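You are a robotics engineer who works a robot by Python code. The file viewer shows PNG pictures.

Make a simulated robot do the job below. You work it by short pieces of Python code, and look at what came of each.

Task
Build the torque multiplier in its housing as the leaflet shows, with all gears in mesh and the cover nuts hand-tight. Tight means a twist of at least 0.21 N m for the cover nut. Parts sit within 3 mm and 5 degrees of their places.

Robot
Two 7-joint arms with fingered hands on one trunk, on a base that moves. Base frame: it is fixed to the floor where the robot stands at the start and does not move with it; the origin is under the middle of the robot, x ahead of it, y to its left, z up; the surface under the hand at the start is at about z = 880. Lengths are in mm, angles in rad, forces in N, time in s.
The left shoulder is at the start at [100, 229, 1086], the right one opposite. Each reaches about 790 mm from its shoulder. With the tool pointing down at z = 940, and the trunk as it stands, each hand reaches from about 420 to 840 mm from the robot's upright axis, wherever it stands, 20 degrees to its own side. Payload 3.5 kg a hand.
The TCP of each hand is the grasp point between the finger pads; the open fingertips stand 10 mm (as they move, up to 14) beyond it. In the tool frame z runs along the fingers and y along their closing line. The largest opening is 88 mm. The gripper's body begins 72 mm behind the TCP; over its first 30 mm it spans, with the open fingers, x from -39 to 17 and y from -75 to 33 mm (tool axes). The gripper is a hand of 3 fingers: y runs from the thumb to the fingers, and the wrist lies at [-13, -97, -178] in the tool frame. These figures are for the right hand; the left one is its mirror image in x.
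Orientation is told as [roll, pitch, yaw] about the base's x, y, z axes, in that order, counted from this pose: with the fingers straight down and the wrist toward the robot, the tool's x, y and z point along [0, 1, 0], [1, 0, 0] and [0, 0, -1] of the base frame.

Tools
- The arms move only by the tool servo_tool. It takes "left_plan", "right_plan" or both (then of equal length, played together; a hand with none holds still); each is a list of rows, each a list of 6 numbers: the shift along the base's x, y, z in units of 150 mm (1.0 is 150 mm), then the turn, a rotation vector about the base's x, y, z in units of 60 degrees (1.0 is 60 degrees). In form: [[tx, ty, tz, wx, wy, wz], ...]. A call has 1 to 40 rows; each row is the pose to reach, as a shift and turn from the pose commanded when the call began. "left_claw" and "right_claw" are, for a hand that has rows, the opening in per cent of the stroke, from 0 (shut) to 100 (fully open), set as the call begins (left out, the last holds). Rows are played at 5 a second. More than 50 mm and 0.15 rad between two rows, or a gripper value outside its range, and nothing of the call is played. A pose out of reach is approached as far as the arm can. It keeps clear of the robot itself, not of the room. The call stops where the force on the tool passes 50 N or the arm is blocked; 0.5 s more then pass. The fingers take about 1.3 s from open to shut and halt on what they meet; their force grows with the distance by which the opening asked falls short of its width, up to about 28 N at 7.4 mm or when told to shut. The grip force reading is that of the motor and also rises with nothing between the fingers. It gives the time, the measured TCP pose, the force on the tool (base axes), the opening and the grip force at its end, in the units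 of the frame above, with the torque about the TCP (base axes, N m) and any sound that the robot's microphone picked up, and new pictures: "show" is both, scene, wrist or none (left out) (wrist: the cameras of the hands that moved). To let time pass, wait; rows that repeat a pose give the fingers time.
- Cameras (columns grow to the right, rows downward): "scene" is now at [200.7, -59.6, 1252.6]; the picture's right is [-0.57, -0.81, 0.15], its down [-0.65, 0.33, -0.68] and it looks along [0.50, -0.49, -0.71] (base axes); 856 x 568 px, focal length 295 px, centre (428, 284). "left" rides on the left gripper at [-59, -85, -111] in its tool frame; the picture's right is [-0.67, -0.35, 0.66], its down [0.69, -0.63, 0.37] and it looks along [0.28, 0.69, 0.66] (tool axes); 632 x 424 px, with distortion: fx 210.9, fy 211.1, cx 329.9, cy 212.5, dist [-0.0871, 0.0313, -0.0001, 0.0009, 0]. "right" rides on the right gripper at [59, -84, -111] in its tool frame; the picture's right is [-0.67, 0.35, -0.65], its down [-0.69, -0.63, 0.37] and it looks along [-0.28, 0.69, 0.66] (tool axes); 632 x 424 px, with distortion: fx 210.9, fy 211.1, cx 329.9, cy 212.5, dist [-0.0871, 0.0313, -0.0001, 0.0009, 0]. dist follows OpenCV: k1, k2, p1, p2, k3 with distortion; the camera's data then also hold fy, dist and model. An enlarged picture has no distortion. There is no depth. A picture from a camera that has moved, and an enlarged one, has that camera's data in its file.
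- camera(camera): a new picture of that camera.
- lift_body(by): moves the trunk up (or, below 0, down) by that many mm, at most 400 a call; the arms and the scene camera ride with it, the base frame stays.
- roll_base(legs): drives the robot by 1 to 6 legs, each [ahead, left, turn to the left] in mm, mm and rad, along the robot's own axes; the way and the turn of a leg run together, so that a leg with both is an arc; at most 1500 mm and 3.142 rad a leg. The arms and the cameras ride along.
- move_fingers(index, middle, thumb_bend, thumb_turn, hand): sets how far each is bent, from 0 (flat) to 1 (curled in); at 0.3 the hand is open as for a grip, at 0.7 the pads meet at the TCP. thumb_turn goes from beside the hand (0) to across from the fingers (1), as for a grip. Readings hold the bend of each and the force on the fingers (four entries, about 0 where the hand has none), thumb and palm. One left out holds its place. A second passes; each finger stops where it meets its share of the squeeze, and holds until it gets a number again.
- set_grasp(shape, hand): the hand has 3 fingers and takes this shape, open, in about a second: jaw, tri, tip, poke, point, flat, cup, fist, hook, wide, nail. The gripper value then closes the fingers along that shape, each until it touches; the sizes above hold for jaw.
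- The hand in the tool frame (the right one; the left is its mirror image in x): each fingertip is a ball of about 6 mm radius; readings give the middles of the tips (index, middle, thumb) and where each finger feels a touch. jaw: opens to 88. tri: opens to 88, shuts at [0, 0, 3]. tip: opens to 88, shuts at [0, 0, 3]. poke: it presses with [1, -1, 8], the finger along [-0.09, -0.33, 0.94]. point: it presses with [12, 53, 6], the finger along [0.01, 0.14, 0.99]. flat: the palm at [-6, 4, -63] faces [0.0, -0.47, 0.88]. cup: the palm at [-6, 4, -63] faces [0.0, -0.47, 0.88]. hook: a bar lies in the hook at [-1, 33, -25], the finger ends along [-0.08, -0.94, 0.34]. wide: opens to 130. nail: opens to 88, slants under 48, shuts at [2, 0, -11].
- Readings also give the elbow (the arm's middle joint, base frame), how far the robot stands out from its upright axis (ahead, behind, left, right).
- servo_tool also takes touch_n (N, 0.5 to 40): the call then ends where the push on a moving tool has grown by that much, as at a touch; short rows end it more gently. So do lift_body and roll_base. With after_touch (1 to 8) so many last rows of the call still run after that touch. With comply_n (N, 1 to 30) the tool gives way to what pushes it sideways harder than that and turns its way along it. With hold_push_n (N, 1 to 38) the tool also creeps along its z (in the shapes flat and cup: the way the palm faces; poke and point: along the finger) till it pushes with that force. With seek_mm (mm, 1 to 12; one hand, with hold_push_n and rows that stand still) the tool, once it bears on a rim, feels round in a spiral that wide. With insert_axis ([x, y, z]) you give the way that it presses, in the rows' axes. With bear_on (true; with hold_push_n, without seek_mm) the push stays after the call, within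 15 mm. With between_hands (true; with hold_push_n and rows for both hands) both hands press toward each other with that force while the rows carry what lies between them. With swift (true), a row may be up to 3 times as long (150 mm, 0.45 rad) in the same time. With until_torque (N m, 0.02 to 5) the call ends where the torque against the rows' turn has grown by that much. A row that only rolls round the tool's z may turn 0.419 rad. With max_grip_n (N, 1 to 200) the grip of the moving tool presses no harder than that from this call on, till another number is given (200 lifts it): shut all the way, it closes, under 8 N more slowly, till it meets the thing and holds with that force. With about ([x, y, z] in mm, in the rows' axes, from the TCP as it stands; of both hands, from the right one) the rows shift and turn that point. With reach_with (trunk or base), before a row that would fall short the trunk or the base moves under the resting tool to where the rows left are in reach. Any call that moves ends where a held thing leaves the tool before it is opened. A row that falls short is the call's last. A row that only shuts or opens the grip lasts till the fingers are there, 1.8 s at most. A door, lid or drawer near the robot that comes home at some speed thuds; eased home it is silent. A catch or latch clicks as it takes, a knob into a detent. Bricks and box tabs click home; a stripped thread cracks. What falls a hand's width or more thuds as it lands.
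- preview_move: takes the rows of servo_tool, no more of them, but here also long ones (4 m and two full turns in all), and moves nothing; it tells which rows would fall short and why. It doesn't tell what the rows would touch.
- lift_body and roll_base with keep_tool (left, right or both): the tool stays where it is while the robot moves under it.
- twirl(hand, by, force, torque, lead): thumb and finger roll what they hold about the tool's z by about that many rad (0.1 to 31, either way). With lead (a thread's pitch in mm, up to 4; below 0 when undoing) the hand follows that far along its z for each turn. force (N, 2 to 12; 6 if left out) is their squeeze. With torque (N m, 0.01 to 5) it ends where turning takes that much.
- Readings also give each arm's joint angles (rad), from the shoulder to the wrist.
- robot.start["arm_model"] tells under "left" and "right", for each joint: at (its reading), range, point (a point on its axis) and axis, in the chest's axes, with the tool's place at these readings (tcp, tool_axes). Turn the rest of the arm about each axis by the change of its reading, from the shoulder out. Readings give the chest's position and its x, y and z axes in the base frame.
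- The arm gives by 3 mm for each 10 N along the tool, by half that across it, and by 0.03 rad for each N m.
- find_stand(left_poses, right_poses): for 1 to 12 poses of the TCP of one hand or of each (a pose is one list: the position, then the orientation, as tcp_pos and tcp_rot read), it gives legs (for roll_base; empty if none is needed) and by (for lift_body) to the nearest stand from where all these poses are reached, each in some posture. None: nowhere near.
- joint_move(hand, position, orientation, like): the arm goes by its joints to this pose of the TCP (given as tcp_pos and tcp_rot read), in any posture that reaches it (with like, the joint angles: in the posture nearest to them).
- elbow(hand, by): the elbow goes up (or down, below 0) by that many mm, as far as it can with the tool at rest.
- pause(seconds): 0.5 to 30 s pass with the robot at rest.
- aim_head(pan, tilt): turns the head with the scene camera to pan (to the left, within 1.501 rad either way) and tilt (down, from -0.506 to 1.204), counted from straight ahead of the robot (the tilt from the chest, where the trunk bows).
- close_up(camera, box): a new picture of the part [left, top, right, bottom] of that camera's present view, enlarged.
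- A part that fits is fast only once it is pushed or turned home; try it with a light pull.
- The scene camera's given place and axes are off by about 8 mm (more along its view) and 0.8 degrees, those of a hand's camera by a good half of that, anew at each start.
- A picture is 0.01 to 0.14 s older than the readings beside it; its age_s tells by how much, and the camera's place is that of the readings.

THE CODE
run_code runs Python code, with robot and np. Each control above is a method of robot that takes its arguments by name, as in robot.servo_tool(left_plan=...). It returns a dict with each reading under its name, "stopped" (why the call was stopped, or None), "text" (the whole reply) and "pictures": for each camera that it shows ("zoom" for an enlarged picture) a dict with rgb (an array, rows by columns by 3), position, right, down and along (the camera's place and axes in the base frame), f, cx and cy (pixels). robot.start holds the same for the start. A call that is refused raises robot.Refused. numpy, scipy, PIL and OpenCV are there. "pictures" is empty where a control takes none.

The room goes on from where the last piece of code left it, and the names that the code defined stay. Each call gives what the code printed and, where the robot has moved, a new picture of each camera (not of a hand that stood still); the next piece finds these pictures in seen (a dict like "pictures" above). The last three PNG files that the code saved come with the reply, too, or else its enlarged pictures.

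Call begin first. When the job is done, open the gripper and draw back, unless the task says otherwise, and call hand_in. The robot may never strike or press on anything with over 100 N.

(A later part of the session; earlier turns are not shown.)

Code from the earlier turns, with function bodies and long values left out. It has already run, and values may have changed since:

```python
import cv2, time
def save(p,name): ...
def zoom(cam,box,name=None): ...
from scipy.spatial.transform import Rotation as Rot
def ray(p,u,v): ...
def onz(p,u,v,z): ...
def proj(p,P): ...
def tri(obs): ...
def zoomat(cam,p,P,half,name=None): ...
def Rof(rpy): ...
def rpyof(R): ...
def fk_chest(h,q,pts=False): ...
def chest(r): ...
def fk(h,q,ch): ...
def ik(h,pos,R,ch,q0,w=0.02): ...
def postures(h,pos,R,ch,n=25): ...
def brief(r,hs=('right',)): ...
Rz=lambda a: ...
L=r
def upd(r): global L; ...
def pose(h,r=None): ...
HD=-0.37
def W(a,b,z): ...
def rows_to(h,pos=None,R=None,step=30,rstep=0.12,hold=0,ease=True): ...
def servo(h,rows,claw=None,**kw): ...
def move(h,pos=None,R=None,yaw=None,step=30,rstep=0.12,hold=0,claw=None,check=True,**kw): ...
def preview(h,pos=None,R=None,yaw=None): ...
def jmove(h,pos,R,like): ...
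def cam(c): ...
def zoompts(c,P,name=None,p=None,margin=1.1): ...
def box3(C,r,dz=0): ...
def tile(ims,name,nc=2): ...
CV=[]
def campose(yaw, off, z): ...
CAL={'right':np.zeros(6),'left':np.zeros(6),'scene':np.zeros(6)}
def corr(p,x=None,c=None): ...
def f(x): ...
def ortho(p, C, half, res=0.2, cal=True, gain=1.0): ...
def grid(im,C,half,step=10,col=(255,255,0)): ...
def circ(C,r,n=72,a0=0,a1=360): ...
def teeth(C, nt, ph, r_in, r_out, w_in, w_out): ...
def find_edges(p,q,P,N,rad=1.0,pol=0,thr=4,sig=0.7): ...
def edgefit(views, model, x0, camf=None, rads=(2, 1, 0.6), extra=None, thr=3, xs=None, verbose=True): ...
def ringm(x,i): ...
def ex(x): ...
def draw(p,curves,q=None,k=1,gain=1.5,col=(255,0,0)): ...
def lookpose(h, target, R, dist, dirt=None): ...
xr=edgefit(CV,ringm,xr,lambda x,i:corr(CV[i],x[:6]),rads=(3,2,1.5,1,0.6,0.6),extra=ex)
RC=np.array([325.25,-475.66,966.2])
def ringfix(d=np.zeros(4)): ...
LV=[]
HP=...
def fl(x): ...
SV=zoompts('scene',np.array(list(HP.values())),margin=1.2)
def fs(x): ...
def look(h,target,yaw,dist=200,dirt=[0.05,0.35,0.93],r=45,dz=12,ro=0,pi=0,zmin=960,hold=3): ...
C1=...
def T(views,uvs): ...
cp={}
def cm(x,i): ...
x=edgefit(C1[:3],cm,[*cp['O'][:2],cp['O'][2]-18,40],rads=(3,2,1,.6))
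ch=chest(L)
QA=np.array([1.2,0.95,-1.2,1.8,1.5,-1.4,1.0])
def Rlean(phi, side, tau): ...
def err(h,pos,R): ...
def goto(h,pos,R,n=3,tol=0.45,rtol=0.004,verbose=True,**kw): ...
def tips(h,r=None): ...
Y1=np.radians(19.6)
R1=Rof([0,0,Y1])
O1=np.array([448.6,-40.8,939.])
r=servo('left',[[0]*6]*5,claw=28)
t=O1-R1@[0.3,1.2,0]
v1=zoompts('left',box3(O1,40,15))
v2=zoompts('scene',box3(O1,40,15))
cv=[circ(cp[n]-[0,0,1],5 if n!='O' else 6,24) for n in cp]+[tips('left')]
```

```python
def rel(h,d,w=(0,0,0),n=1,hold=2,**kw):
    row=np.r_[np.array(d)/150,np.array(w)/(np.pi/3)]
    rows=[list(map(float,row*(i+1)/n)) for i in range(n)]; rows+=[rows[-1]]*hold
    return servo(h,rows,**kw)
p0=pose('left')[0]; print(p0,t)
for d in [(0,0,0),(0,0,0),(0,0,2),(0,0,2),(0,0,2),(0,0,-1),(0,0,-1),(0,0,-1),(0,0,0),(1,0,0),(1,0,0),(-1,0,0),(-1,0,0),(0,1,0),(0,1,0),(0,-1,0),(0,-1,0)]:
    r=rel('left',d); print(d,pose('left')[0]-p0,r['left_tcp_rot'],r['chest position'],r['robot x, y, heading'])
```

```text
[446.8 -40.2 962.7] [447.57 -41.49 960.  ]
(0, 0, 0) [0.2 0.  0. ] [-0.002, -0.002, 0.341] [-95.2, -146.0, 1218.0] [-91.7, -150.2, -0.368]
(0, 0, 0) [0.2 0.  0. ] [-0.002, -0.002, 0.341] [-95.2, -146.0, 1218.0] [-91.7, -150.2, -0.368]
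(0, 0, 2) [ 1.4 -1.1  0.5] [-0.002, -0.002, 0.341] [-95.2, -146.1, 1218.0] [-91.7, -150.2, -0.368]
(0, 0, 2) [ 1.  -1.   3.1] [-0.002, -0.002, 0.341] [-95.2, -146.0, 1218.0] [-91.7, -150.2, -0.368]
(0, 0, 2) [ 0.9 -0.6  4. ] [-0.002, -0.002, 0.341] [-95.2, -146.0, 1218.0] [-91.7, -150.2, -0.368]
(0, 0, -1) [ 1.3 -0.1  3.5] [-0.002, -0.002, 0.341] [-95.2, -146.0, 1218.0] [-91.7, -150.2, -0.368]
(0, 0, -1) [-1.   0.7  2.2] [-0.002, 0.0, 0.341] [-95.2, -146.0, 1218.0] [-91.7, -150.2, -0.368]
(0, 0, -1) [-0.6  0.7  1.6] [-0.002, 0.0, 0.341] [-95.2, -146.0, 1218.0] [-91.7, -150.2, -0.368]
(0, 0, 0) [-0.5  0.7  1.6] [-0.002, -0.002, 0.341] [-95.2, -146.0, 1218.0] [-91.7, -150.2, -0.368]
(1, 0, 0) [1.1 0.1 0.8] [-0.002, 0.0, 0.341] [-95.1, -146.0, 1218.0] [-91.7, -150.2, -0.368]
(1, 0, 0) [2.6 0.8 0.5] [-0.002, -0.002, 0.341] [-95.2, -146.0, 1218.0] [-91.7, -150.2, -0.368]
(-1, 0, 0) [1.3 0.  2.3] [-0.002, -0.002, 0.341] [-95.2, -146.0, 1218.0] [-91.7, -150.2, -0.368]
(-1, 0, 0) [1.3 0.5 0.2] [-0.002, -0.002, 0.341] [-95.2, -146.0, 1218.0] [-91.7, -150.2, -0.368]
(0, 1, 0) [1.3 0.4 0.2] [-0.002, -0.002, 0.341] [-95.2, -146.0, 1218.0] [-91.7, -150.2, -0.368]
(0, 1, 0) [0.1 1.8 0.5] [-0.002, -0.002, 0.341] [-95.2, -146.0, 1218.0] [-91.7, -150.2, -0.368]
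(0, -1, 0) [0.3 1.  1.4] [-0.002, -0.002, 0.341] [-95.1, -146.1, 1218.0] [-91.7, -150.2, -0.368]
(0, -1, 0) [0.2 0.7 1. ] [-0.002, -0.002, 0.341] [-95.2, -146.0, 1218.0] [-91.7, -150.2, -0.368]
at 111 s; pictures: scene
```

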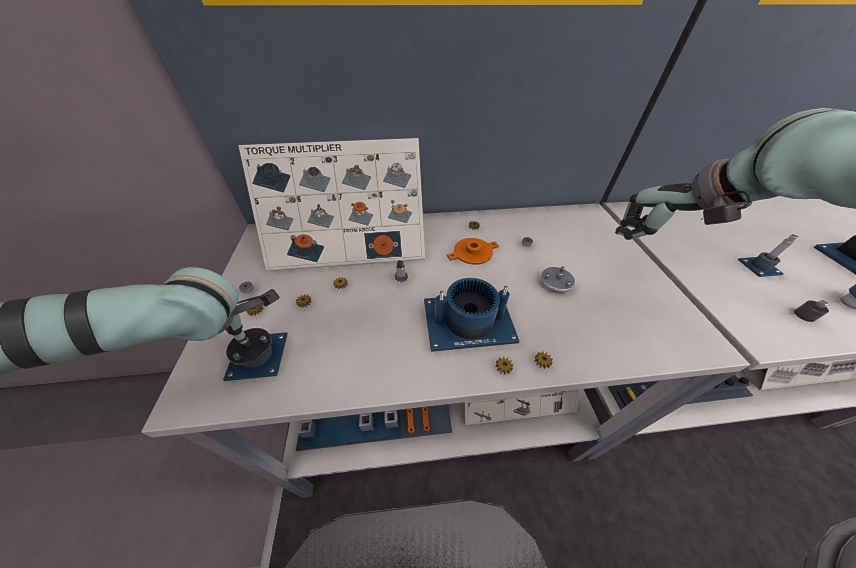

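```python
move('right',[300,-560,1060],yaw=HD+0.2)
R=Rof([0,0,HD+0.2]); t=lookpose('right',RC,R,190,[0.0,0.40,0.9]); print(t)
r=move('right',t,R,hold=3)
pfull=cam('right'); ref=zoompts('right',box3(RC,58,5),p=pfull,margin=1.0); qref=corr(ref)
def camshift(v,x0=np.zeros(3)):
    def cf(x,i):
        q=dict(qref); q['position']=qref['position']+x; return q
    return edgefit([v],lambda x,i:ringfix(),x0,cf,rads=(1.5,1,0.5),verbose=False)
x00=camshift(ref); p0=pose('right')[0]; f0=fk('right',L['right_joint angles'],chest(L))[0]; cum=np.zeros(3)
for d in [(0,0,0),(0,0,1),(0,0,1),(0,0,-1),(0,0,-1),(1,0,0),(1,0,0),(-.5,0,0),(-.5,0,0),(-.5,0,0),(-.5,0,0),(0,.5,0),(0,.5,0),(0,1,0),(0,-1,0),(0,-1,0),(0,0,20),(0,0,-20),(20,0,0),(-20,0,0)]:
    r=rel('right',d); cum+=d; v=zoompts('right',box3(RC,58,5),p=pfull,margin=1.0)
    print(cum,'seen',camshift(v,x00+cum)-x00-cum,'tcp',pose('right')[0]-p0-cum,'campos',v['position']-ref['position']-cum,'fk',fk('right',L['right_joint angles'],chest(L))[0]-f0-cum,r['right_tcp_rot'])
save(draw(ref,ringfix()),'a.png')
```

```text
[ 322.   -534.97 1028.82]
[0. 0. 0.] seen [-0.42  0.4   0.43] tcp [-0.5  0.4  0.5] campos [-0.1  0.7 -0.1] fk [-0.45  0.16  0.11] [0.006, -0.002, -0.166]
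[0. 0. 1.] seen [-0.15 -0.09  0.69] tcp [ 0.2  0.2 -0.3] campos [-0.5  0.1  0.6] fk [0.09 0.22 0.6 ] [0.006, -0.002, -0.166]
[0. 0. 2.] seen [-0.26 -0.86  0.3 ] tcp [-0.8 -2.3  0.9] campos [-0.6  0.2  0.4] fk [-0.12 -1.41  0.91] [0.006, -0.002, -0.166]
[0. 0. 1.] seen [ 0.45 -0.83  0.08] tcp [-0.9 -1.1 -0.8] campos [ 0.2  0.  -1.5] fk [ 1.17 -1.21 -2.37] [0.006, -0.002, -0.166]
[0. 0. 0.] seen [ 0.76 -1.59  0.21] tcp [ 0.3 -1.3  0.8] campos [ 0.6 -0.2 -0.9] fk [ 2.19 -1.33 -1.79] [0.006, -0.002, -0.166]
[1. 0. 0.] seen [ 0.12 -1.55 -0.47] tcp [-0.8 -1.1 -0.5] campos [-0.1 -0.1 -1.4] fk [ 1.07 -1.27 -2.52] [0.006, -0.002, -0.166]
[2. 0. 0.] seen [-0.2  -0.7  -0.52] tcp [-1.5 -0.8  0.2] campos [-0.6 -0.7 -0.4] fk [ 0.96 -0.4  -2.06] [0.006, -0.002, -0.166]
[1.5 0.  0. ] seen [ 0.28 -0.8  -0.5 ] tcp [-1.  -0.9  0.2] campos [-0.2 -0.8 -0.4] fk [ 1.36 -0.4  -2.01] [0.006, -0.002, -0.166]
[1. 0. 0.] seen [ 0.09 -0.27  0.06] tcp [-1.  -1.  -0.3] campos [-0.1  1.9  0.7] fk [ 1.09 -0.49 -1.89] [0.006, -0.002, -0.166]
[0.5 0.  0. ] seen [ 0.6  -0.26 -0.01] tcp [-0.5 -1.  -0.4] campos [0.4 1.8 0.6] fk [ 1.39 -0.24 -2.01] [0.006, -0.002, -0.166]
[0. 0. 0.] seen [ 0.45  0.25 -0.53] tcp [-0.2  1.2  0. ] campos [-0.1  1.2 -2. ] fk [ 1.04  0.62 -2.92] [0.006, -0.002, -0.166]
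[0.  0.5 0. ] seen [-0.25  0.31  0.02] tcp [-1.5 -0.3 -0.4] campos [-0.7  0.3  1. ] fk [ 0.78  0.59 -2.02] [0.006, -0.002, -0.166]
[0. 1. 0.] seen [ 0.02 -0.16 -0.48] tcp [-1.2 -0.8 -0.9] campos [-0.4 -0.2  0.5] fk [ 1.1  -0.2  -2.83] [0.006, -0.002, -0.166]
[0. 2. 0.] seen [ 0.24  0.36 -0.52] tcp [ 0.1  0.  -0.8] campos [ 0.5  0.9 -1.1] fk [ 1.44  1.07 -2.58] [0.006, -0.002, -0.166]
[0. 1. 0.] seen [-0.49 -0.25 -0.66] tcp [-1.9  0.  -0.3] campos [-0.2 -1.  -1.1] fk [ 0.56 -0.32 -2.84] [0.006, -0.002, -0.166]
[0. 0. 0.] seen [-0.55 -0.04 -0.99] tcp [-2.1 -0.2 -1.4] campos [-1.   0.9 -2.5] fk [ 0.05 -0.   -3.44] [0.006, -0.002, -0.166]
[ 0.  0. 20.] seen [-0.29 -1.2  -0.05] tcp [-1.3 -1.4 -0.1] campos [ 0.1  0.2 -0.9] fk [ 0.54 -1.27 -2.58] [0.006, -0.002, -0.166]
[0. 0. 0.] seen [-0.07 -1.   -0.92] tcp [-0.5 -1.3 -1.4] campos [ 0.5 -1.4 -0.7] fk [ 0.45 -0.61 -3.03] [0.006, -0.002, -0.166]
[20.  0.  0.] seen [-1.22 -0.72 -0.75] tcp [-2.7 -0.2 -0.7] campos [-0.6 -0.5 -0.3] fk [-0.03 -0.63 -2.33] [0.006, -0.002, -0.166]
[0. 0. 0.] seen [ 1.7  -1.07 -0.4 ] tcp [ 0.8 -1.3 -0.8] campos [ 1.5  0.  -0.8] fk [ 1.39  0.57 -0.83] [0.006, 0.0, -0.166]
at 129 s; pictures: scene, right, a.png
```

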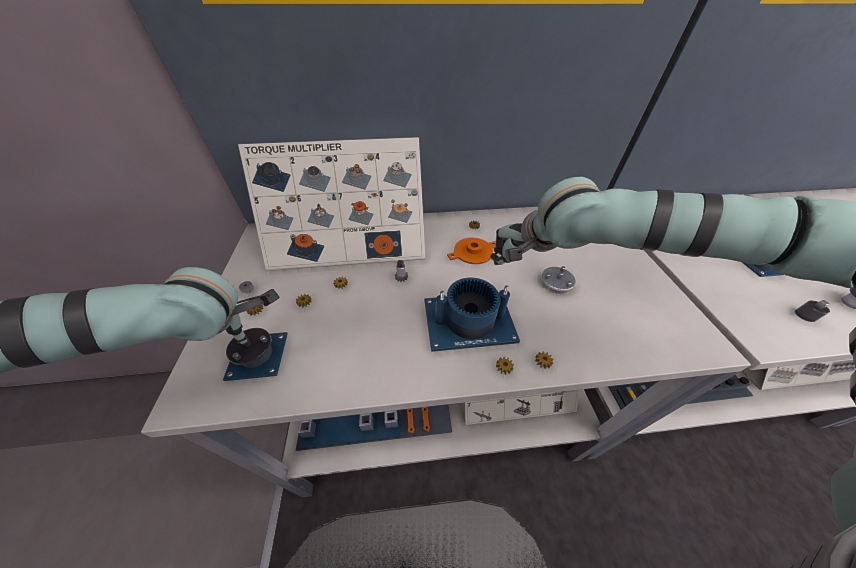

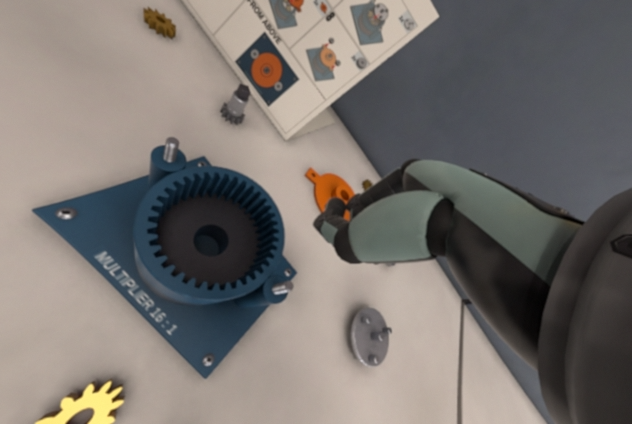

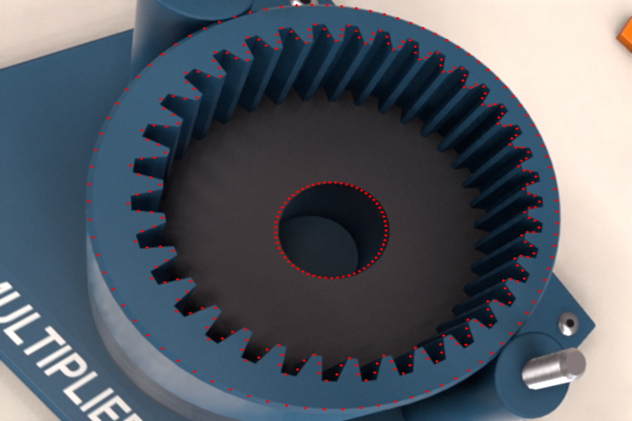

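```python
def camM(p): 
    M=np.array([p['right'],p['down'],p['along']]).T; U,_,Vt=np.linalg.svd(M); return U@Vt
MOUNT={}
for h,vs in (('right',CV),('left',LV+C1[:3])):
    a=np.array([pose(h,v['r'])[1].T@(v['position']-pose(h,v['r'])[0]) for v in vs])
    rr=Rot.from_matrix([pose(h,v['r'])[1].T@camM(v) for v in vs]); mr=rr.mean()
    print(h,a.mean(0),a.std(0),np.degrees((rr*mr.inv()).as_rotvec().std(0))); MOUNT[h]=(a.mean(0),mr.as_matrix())
MOUNT['right']=(np.array([59.2,-84.0,-111.2])*0+MOUNT['right'][0],MOUNT['right'][1])
VV=CV+LV; hh=['right']*len(CV)+['left']*len(LV); nv=len(VV)
def cf(x,i):
    v=VV[i]; h=hh[i]; p,R=pose(h,v['r']); q=dict(v); q['position']=(v['position']+p+R@MOUNT[h][0])/2+x[23+6*i:26+6*i]
    M=Rot.from_rotvec(x[26+6*i:29+6*i]).as_matrix()@camM(v); q['right'],q['down'],q['along']=M.T
    return corr(q,x[:6] if h=='right' else x[17:23])
def ex2(x):
    n=x[23:].reshape(-1,6); return np.r_[(n[:,:3]/0.45).ravel(),(n[:,3:]/0.0015).ravel()]*0.5
x0=np.r_[xr[:17],CAL['left'],np.zeros(6*nv)]
t0=time.time()
xj=edgefit(VV,ringm,x0,cf,rads=(1.5,0.8,0.6),extra=ex2)
print(time.time()-t0); print('R',xj[:3],np.degrees(xj[3:6]),'L',xj[17:20],np.degrees(xj[20:23])); print(xj[6:9],np.degrees(xj[9]),xj[10:17])
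n=xj[23:].reshape(-1,6); print(np.c_[n[:,:3],np.degrees(n[:,3:])])
```

```text
right [  58.97  -84.17 -110.93] [0.77 0.62 0.65] [0.08 0.06 0.08]
left [ -59.82  -84.45 -111.23] [0.66 0.9  0.56] [0.06 0.06 0.04]
n 4494 med|res|px 0.12
350.75672578811646
R [-0.92  2.68  7.83] [-0.29 -0.77 -0.08] L [-2.1   0.32 10.19] [-0.04  0.17 -0.45]
[ 325.34 -475.5   967.25] -0.8218503248173451 [ 42.78  47.88   2.66   1.51  53.7  927.49  15.02]
[[-0.39 -0.18  0.02 -0.   -0.    0.01]
 [-0.   -0.19  0.19  0.01 -0.03 -0.01]
 [ 0.47 -0.11  0.04 -0.01  0.03 -0.01]
 [-0.    0.19 -0.01  0.01 -0.01  0.02]
 [ 0.41 -0.03 -0.32  0.01  0.11  0.04]
 [-0.26  0.07  0.09  0.09  0.03 -0.02]
 [-0.5  -0.44  0.13 -0.03  0.14 -0.05]
 [-0.19  0.47  0.08 -0.11  0.02  0.13]
 [ 0.32  0.18 -0.3  -0.01  0.01 -0.05]
 [ 0.19 -0.11 -0.36  0.01 -0.05 -0.02]
 [ 0.03  1.02 -0.07  0.02 -0.02 -0.  ]
 [-0.46  0.18 -0.02 -0.02  0.01  0.05]
 [ 0.23 -0.18  0.37 -0.08  0.04 -0.02]]
at 129 s; pictures: none, as the robot has not moved
```

```python
CAL['right']=xj[:6].copy(); CAL['left']=xj[17:23].copy(); xr[6:17]=xj[6:17]
RC=xj[6:9].copy(); RPH=xj[9]
MOUNT['right']=(np.array([59.1,-84.3,-111.0]),MOUNT['right'][1]); MOUNT['left']=(np.array([-59.4,-84.4,-111.1]),MOUNT['left'][1])
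for k in HP: HP[k]=np.array(HP[k])+[0.1,0.15,1.0]
CAL['scene']=edgefit([SV],lambda x,i:ringfix(),CAL['scene'],lambda x,i:corr(SV,x),rads=(1.5,1,.6),extra=fs); print(CAL['scene'])
def view(h,P,r=30,dz=10,name=None):
    # zoom of a camera; for hand cameras the pose is tied to the present TCP reading
    z=zoompts(h,box3(P,r,dz),margin=1.0)
    z['r']=L
    if h!='scene':
        p,R=pose(h); z['pos_raw']=z['position']; z['position']=p+R@MOUNT[h][0]; M=R@MOUNT[h][1]; z['right'],z['down'],z['along']=M.T
    if name: save(z,name)
    return z
def top(v,C,half=20,res=0.07,gain=1.6,step=5,curves=()):
    im=ortho(v,C,half,res,gain=gain); k=(im.shape[0]-1)/(2*half)
    for c in curves:
        for P in (c[0] if isinstance(c,tuple) else c):
            cv2.circle(im,(int((C[1]+half-P[1])*k*16),int((C[0]+half-P[0])*k*16)),16,(255,0,0),-1,cv2.LINE_AA,4)
    return grid(im,C,half,step)
for n,uvs in dict(O=[(249,199),(267,169),(251,211),(388,265)],A=[(120,229),(159,112),(180,338),(357,222)],B=[(312,83),(433,110),(232,121),(495,254)],C=[(367,323),(253,315),(396,215),(333,357)]).items():
    cp[n],e=T(C1[:3],uvs); print(n,cp[n],np.array(e))
O1=cp['O']
v=view('left',O1,35); print(pose('left')[0])
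tile([top(v,O1,12,0.04,step=2,curves=[circ(O1,5,24)]),draw(v,[circ(cp[n],4 if n!='O' else 5,24) for n in cp]+[tips('left')],None,1.4)],'a.png')
```

```text
n 363 med|res|px 0.14
[ 8.4 -6.9 -1.2  0.   0.   0. ]
O [447.96 -40.57 940.71] [0.71 0.37 0.37]
A [476.2  -30.66 935.51] [0.46 0.38 0.18]
B [442.56 -70.25 934.97] [0.37 0.32 0.24]
C [425.55 -20.75 935.35] [0.64 0.36 0.33]
[448.  -40.6 962.8]
at 129 s; pictures: a.png
```

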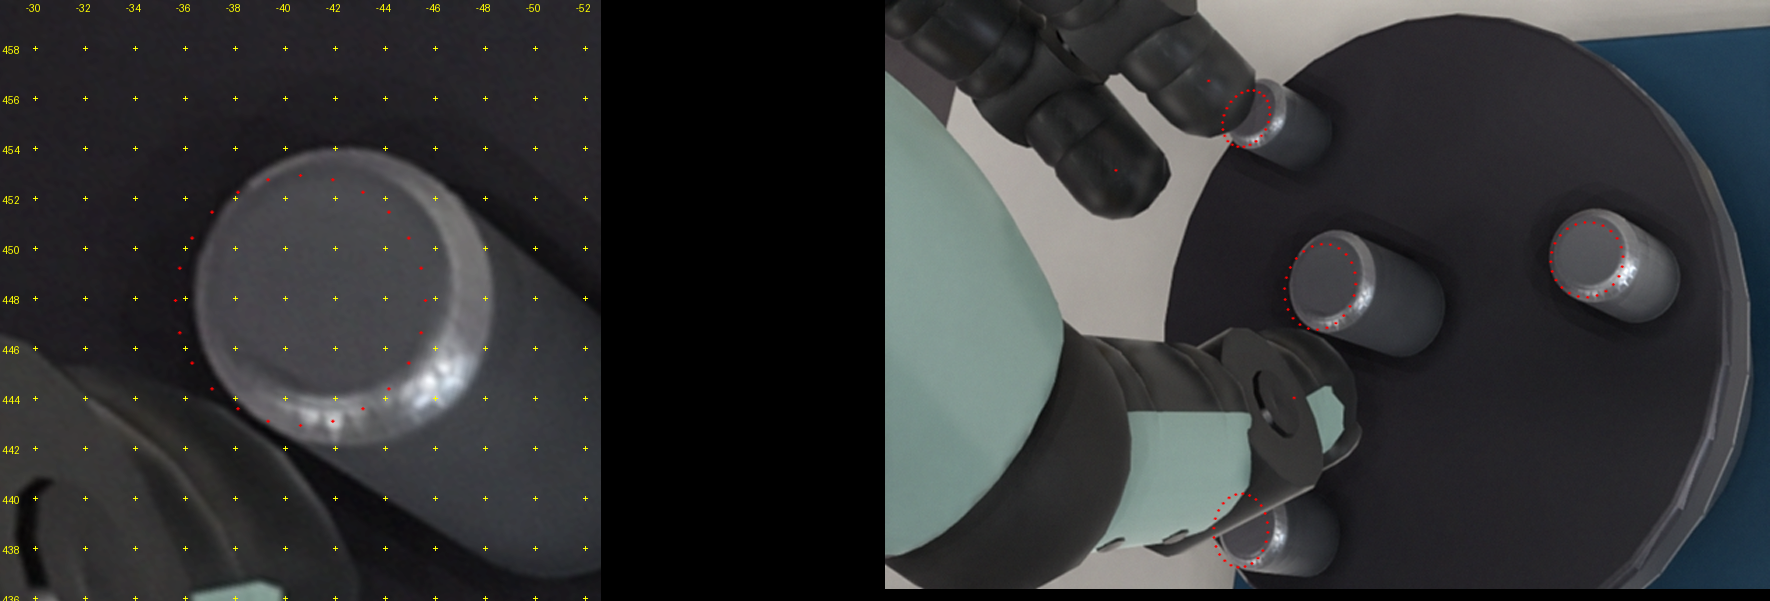

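```python
r=rel('left',(-0.6,-1.5,0)); r=rel('left',(0,0,-26.3),n=6,touch_n=4); brief(r,('left',))
def fing(h,r=None):
    r=r or L; print(' w',r[h+'_gripper_width'],'tips',r[h+'_fingertips'],'ff',r[h+'_finger forces'])
if not r['stopped']:
    r=servo('left',[[0]*6]*6,claw=0,max_grip_n=22); brief(r,('left',)); fing('left')
v=view('left',O1,35); save(v,'a.png')
```

```text
t=131 stopped=None 
 left pos [445.2, -41.9, 938.3] rot [-0.002, 0.0, 0.341] F [0.3, -0.3, -0.4] M [0.02, 0.03, -0.01] w 24.4 gf 0.0 left joints allow a turn about the tool's z of: [1.222, -0.349]
t=134 stopped=None 
 left pos [445.5, -42.2, 938.1] rot [-0.002, -0.002, 0.341] F [0.2, -1.4, 0.5] M [0.05, -0.04, 0.0] w 3.6 gf 15.6 left joints allow a turn about the tool's z of: [1.222, -0.349]
 w 3.6 tips [[-6.3, 7.2, 3.9], [10.0, 6.8, 2.9], [0.1, -7.9, 2.5]] ff [11.7, 9.4, 0.0, 0.1, 13.1, 0.1]
at 134 s; pictures: scene, left, a.png
```

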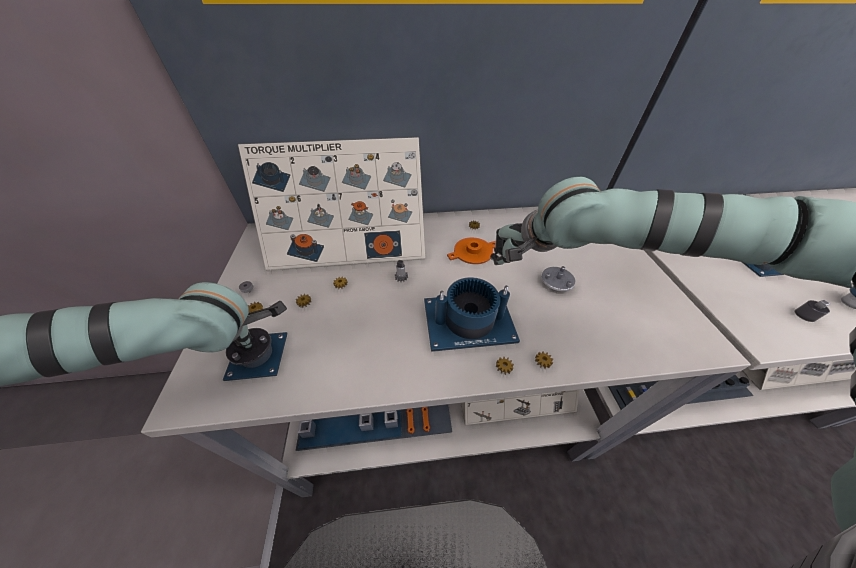

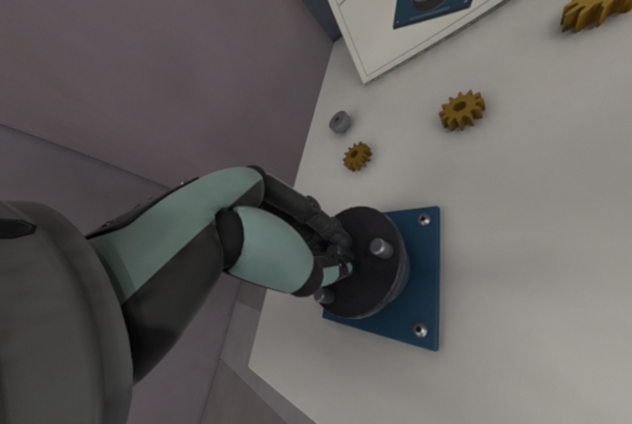

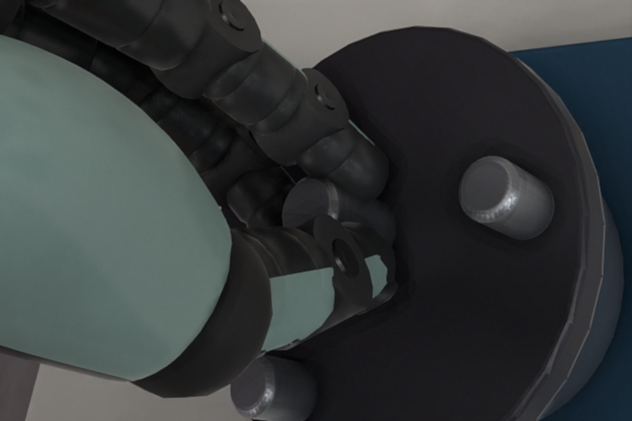

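```python
for dz in (4,8,12,16,20):
    r=rel('left',(0,0,dz),n=int(np.ceil(dz/3)),hold=3); print(r['stopped'],r['left_tcp_pos'],r['left_force'],r['left_moment']); fing('left')
    if abs(r['left_force'][2])>10: break
P=pose('left')[0]
tile([view('left',P-[0,0,15],45,20),view('scene',P-[0,0,30],60,30)],'a.png')
```

```text
None [444.6, -41.7, 944.3] [-6.9, 2.3, 4.6] [-0.01, -0.03, 0.05]
 w 0.4 tips [[-2.7, -2.8, -0.3], [6.3, 3.7, 3.2], [2.1, 2.0, -1.0]] ff [0.0, 0.1, 0.1, 0.0, 0.1, 0.1]
stopped in row 4 (left hand): the held thing left the tool; the commanded pose is now the measured one [445.5, -42.5, 947.1] [-1.7, -0.3, 2.2] [0.01, 0.0, 0.0]
 w 0.2 tips [[-6.4, -3.2, 1.1], [10.1, 0.7, 0.7], [0.7, 5.0, -2.4]] ff [0.0, 0.0, 0.0, 0.0, 0.0, 0.0]
None [445.8, -42.3, 959.0] [0.3, 0.2, 0.1] [-0.01, 0.0, 0.0]
 w 0.2 tips [[-6.4, -3.2, 1.1], [7.9, -6.3, -1.8], [0.3, 9.0, -3.4]] ff [0.0, 0.0, 0.0, 0.1, 0.0, 0.0]
None [447.5, -39.8, 973.7] [-0.1, -0.2, 0.2] [-0.02, 0.04, 0.0]
 w 0.2 tips [[-6.4, -3.2, 1.1], [7.9, -6.3, -1.8], [0.3, 9.0, -3.4]] ff [0.0, 0.1, 0.0, 0.0, 0.0, 0.0]
None [446.8, -42.4, 994.9] [0.3, -1.0, -0.9] [-0.01, 0.02, -0.02]
 w 0.2 tips [[-6.4, -3.2, 1.1], [7.9, -6.3, -1.8], [0.3, 9.0, -3.4]] ff [0.1, 0.1, 0.0, 0.0, 0.0, 0.0]
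at 142 s; pictures: scene, left, a.png
```

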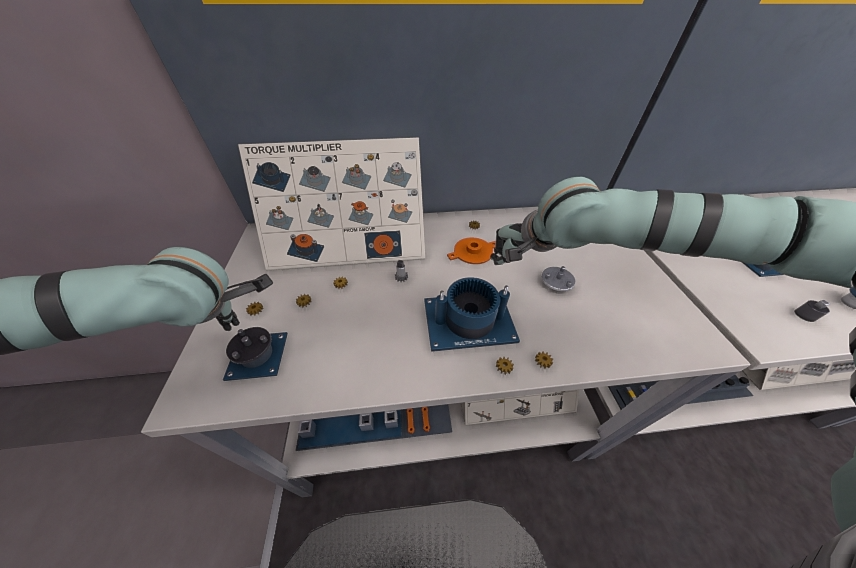

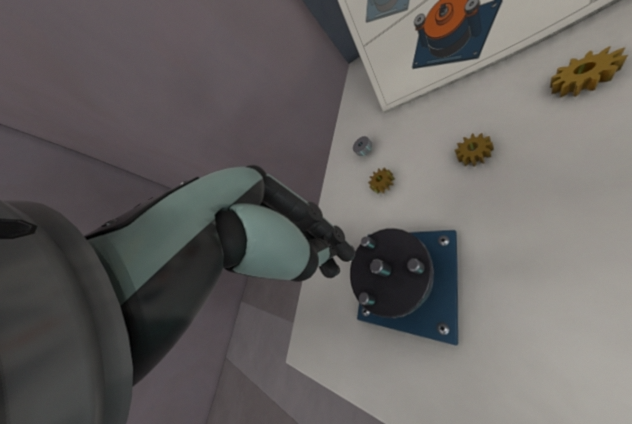

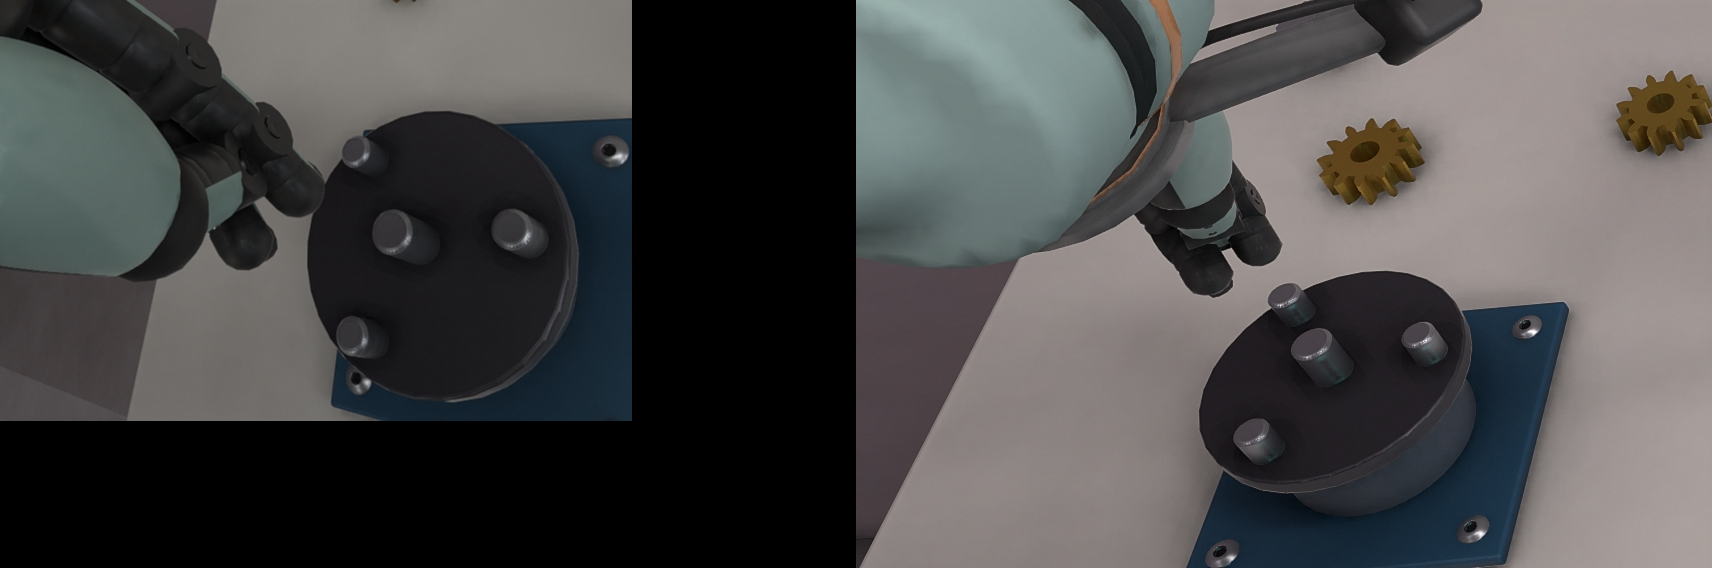

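```python
r=servo('left',[[0]*6]*6,claw=28); fing('left')
r=move('left',[447.8,-42.0,952],R1,hold=2)
v=view('left',O1,35); print(pose('left')[0])
tile([top(v,O1,12,0.04,step=2,curves=[circ(O1,5,24)]),draw(v,[circ(cp[n],4 if n!='O' else 5,24) for n in cp]+[tips('left')],None,1.4)],'a.png')
```

```text
w 24.6 tips [[-6.5, 18.2, 3.4], [6.8, 18.1, 3.5], [0.4, -18.6, 2.6]] ff [0.0, 0.0, 0.0, 0.0, 0.0, 0.1]
[447.7 -40.4 950.4]
at 145 s; pictures: scene, left, a.png
```

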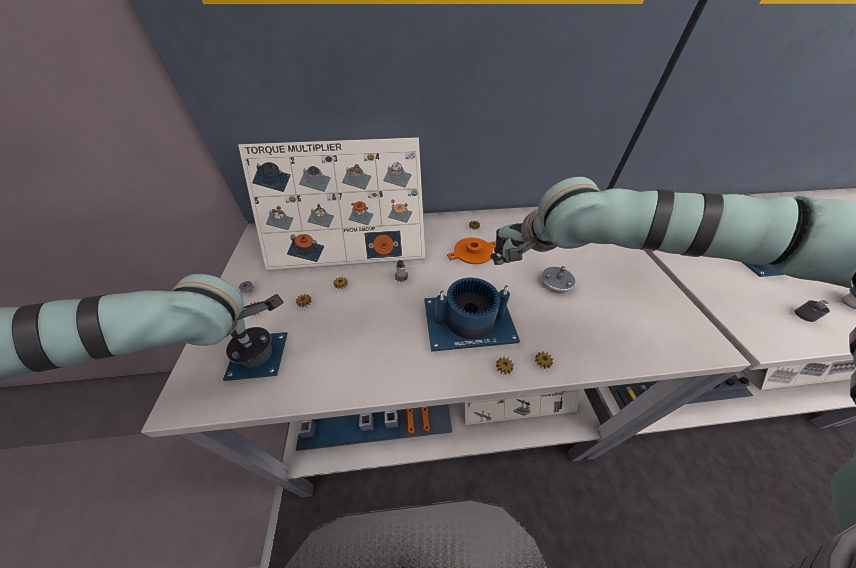

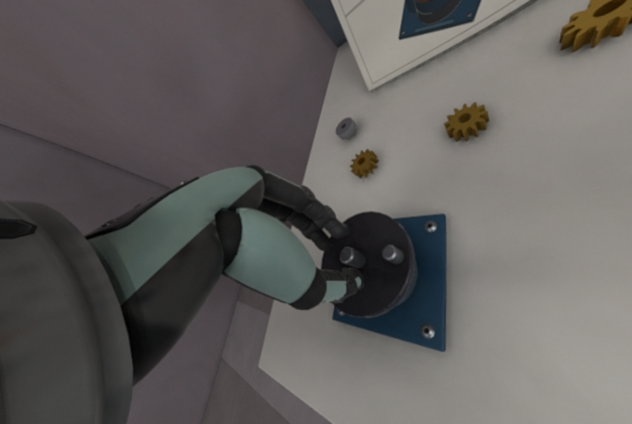

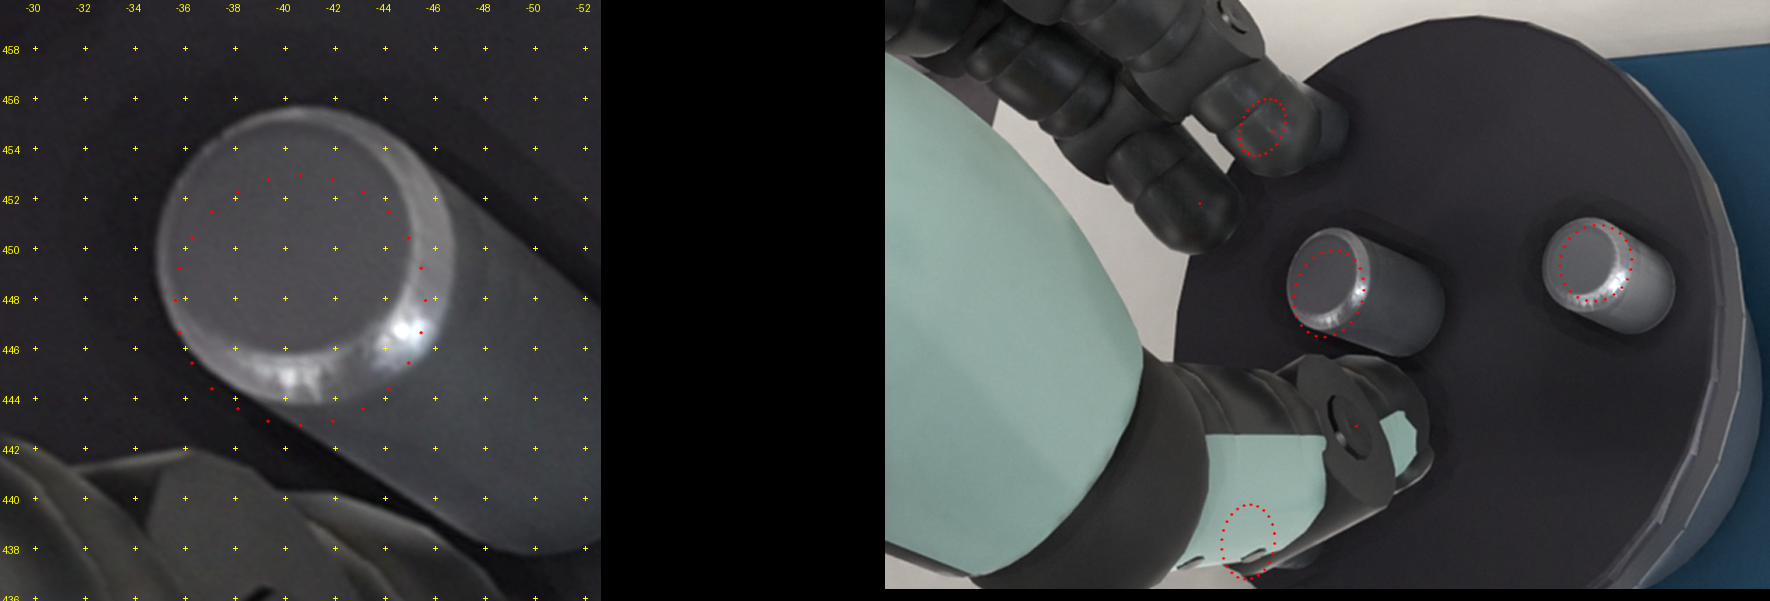

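```python
r=rel('left',(1.3,-0.7,0)); r=rel('left',(0,0,-22),n=11,touch_n=2.5); brief(r,('left',)); fing('left')
r=rel('left',(0,0,1.5)); brief(r,('left',))
for i in range(3):
    r=servo('left',[[0]*6]*5,claw=0,max_grip_n=22); brief(r,('left',)); fing('left')
print(r['text'])
v=view('left',O1-[0,0,8],22); save(draw(v,[tips('left')],None,1.5,2),'a.png')
```

```text
t=149 stopped=stopped in row 11 (left hand): the force on the tool changed by as much as was asked; the commanded pose now lies on the row's line, as far along as the tool got 
 left pos [448.3, -42.8, 934.3] rot [-0.003, -0.002, 0.342] F [-1.1, 1.8, 2.2] M [0.04, -0.04, 0.06] w 24.6 gf 0.0 left joints allow a turn about the tool's z of: [1.222, -0.349] stopped in row 11 (left hand): the force on the tool changed by as much as was asked; the commanded pose now lies on the row's line, as far along as the tool got
 w 24.6 tips [[-6.5, 18.2, 3.4], [6.8, 18.1, 3.5], [0.4, -18.6, 2.6]] ff [0.0, 2.7, 0.1, 0.0, 0.3, 0.0]
t=150 stopped=None 
 left pos [447.1, -42.4, 935.9] rot [-0.003, 0.0, 0.341] F [-0.7, -0.2, 1.1] M [-0.03, -0.02, 0.02] w 25.0 gf 0.1 left joints allow a turn about the tool's z of: [1.222, -0.349]
t=152 stopped=None 
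 left pos [447.2, -42.3, 935.5] rot [-0.002, -0.002, 0.341] F [0.0, -0.5, -0.1] M [0.03, -0.04, 0.02] w 4.2 gf 15.0 left joints allow a turn about the tool's z of: [1.222, -0.349]
 w 4.2 tips [[-8.1, 8.0, 2.7], [8.3, 8.3, 3.5], [0.4, -6.5, 1.7]] ff [7.1, 7.2, 0.0, 0.0, 12.6, 0.0]
t=153 stopped=None 
 left pos [449.5, -41.5, 936.0] rot [-0.002, -0.002, 0.341] F [-0.8, 0.9, 0.3] M [0.01, -0.04, 0.01] w 4.3 gf 15.6 left joints allow a turn about the tool's z of: [1.222, -0.349]
 w 4.3 tips [[-7.9, 9.6, 3.6], [7.0, 7.5, 2.7], [0.3, -6.8, 2.8]] ff [10.4, 10.6, 0.0, 0.1, 14.7, 0.0]
t=154 stopped=None 
 left pos [449.7, -41.5, 936.0] rot [-0.002, -0.002, 0.341] F [-0.7, 1.3, -0.7] M [0.04, -0.05, 0.06] w 4.2 gf 15.2 left joints allow a turn about the tool's z of: [1.222, -0.349]
 w 4.2 tips [[-6.9, 9.7, 3.1], [7.0, 7.5, 2.7], [0.3, -6.8, 2.8]] ff [10.1, 10.3, 0.0, 0.1, 13.9, 0.0]
clock: 154.3
left_tcp_pos: [449.7, -41.5, 936.0]
left_tcp_rot: [-0.002, -0.002, 0.341]
left_force: [-0.7, 1.3, -0.7]
left_mean force: [-0.69, 1.41, -0.34]
left_moment: [0.04, -0.05, 0.06]
left_gripper_width: 4.2
left_gripper_force: 15.2
left_shape: tri
left_bend: [0.67, 0.68, 0.69, 1.0]
left_finger forces: [10.1, 10.3, 0.0, 0.1, 13.9, 0.0]
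left_fingertips: [[-6.9, 9.7, 3.1], [7.0, 7.5, 2.7], [0.3, -6.8, 2.8]]
left_touch: [[-5.1, 5.7, 2.6], [3.5, 5.2, 6.8], [-1.2, -3.9, 2.0]]
left_joint angles: [1.169, 1.239, -1.388, 2.091, 1.295, -1.789, 2.536]
left_elbow: [303.3, 207.3, 1209.1]
right_tcp_pos: [322.2, -534.5, 1029.3]
right_tcp_rot: [0.006, -0.002, -0.166]
right_force: [0.0, 0.3, -0.3]
right_mean force: [0.12, 0.09, -0.02]
right_moment: [-0.01, -0.03, -0.02]
right_gripper_width: 80.6
right_gripper_force: 0.0
right_shape: fist
right_bend: [1.0, 1.0, 0.86, 0.84]
right_finger forces: [0.0, 0.1, 0.0, 0.0, 0.0, 0.1]
right_fingertips: [[5.6, -5.0, -48.3], [-8.4, -6.1, -48.8], [16.9, 14.5, -16.0]]
right_joint angles: [1.419, 1.255, -1.372, 1.951, 1.384, -1.126, 1.311]
right_elbow: [-26.8, -670.7, 1258.3]
left joints allow a turn about the tool's z of: [1.222, -0.349]
trunk travel left (down, up): [-293.0, 162.0]
robot x, y, heading: [-91.7, -150.2, -0.368]
stands out: [562.0, 258.0, 545.0, 532.0]
chest position: [-94.5, -145.2, 1216.6]
chest axes: [[0.9282, -0.3646, -0.0735], [0.3656, 0.9308, -0.0004], [0.0685, -0.0265, 0.9973]]
head pan, tilt: [-0.099, 0.749]
at 154 s; pictures: scene, left, a.png
```

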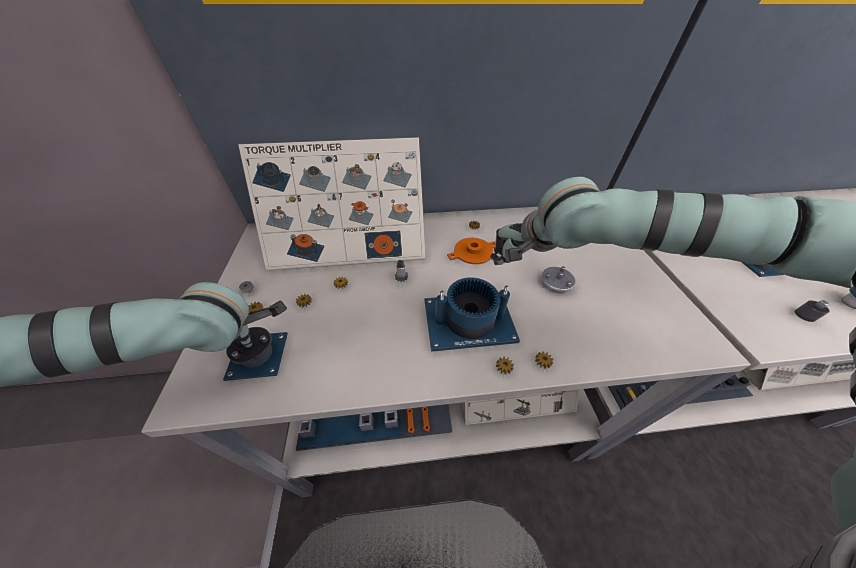

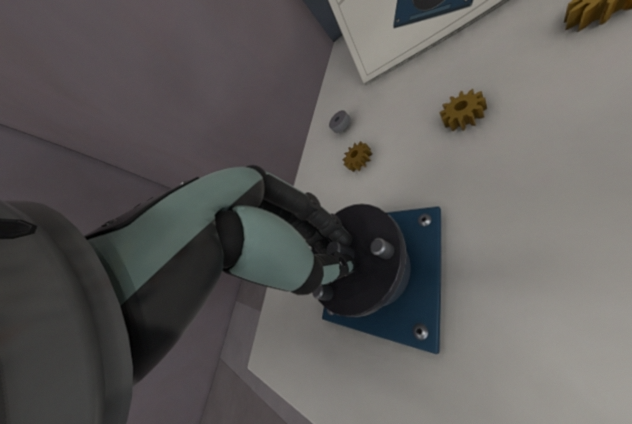

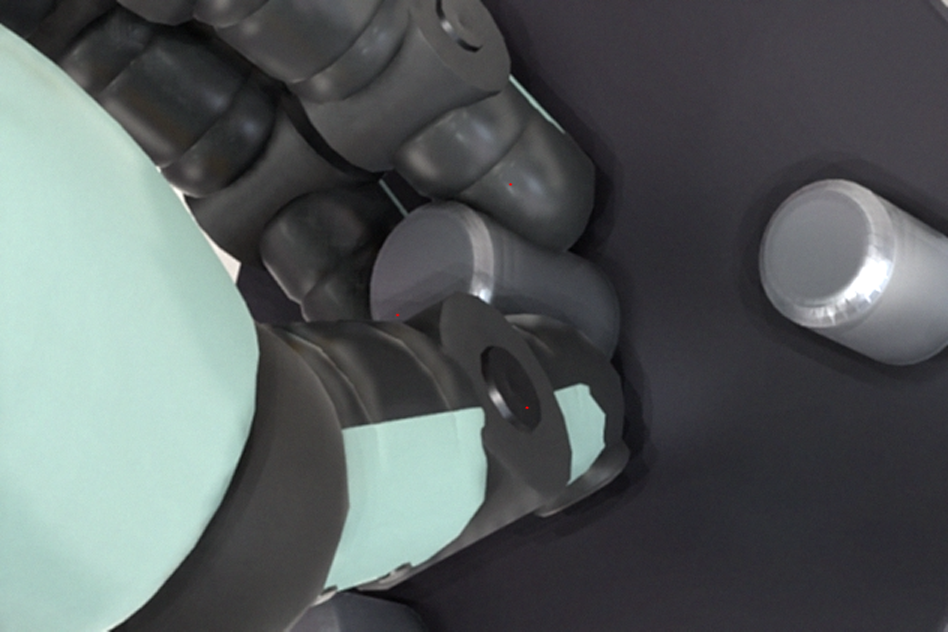

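```python
def mf(h,r=None):
    r=r or L; return np.array(r.get(h+'_mean force',r[h+'_force']))
ims=[view('left',O1-[0,0,8],30)]
for i in range(4):
    r=rel('left',(0,0,1),hold=3); print(r['stopped'],r['left_tcp_pos'],mf('left'),r['left_touch'] if 'left_touch' in r else None); fing('left')
    if i%2: ims.append(view('left',O1-[0,0,8-i-1],30))
    if r['stopped'] or r['left_gripper_width']<2.5: break
tile(ims,'a.png',3)
```

```text
None [447.2, -40.8, 936.2] [-0.35  0.22 -1.76] [[-6.6, 5.8, 2.6], [4.9, 6.3, 4.7], [-0.3, -2.5, 1.6]]
 w 4.3 tips [[-9.3, 8.2, 3.4], [8.3, 8.1, 2.5], [0.3, -6.8, 2.8]] ff [7.2, 6.8, 0.1, 0.0, 12.1, 0.1]
None [445.1, -43.6, 939.4] [-7.53 -1.53  1.88] [None, [4.1, 14.7, -5.9], [-1.0, 2.4, 0.4]]
 w 2.3 tips [[-6.9, 0.4, 0.4], [8.0, 0.9, -0.9], [-1.4, 0.9, -1.5]] ff [0.0, 9.1, 0.0, 0.0, 18.8, 0.0]
at 157 s; pictures: scene, left, a.png
```

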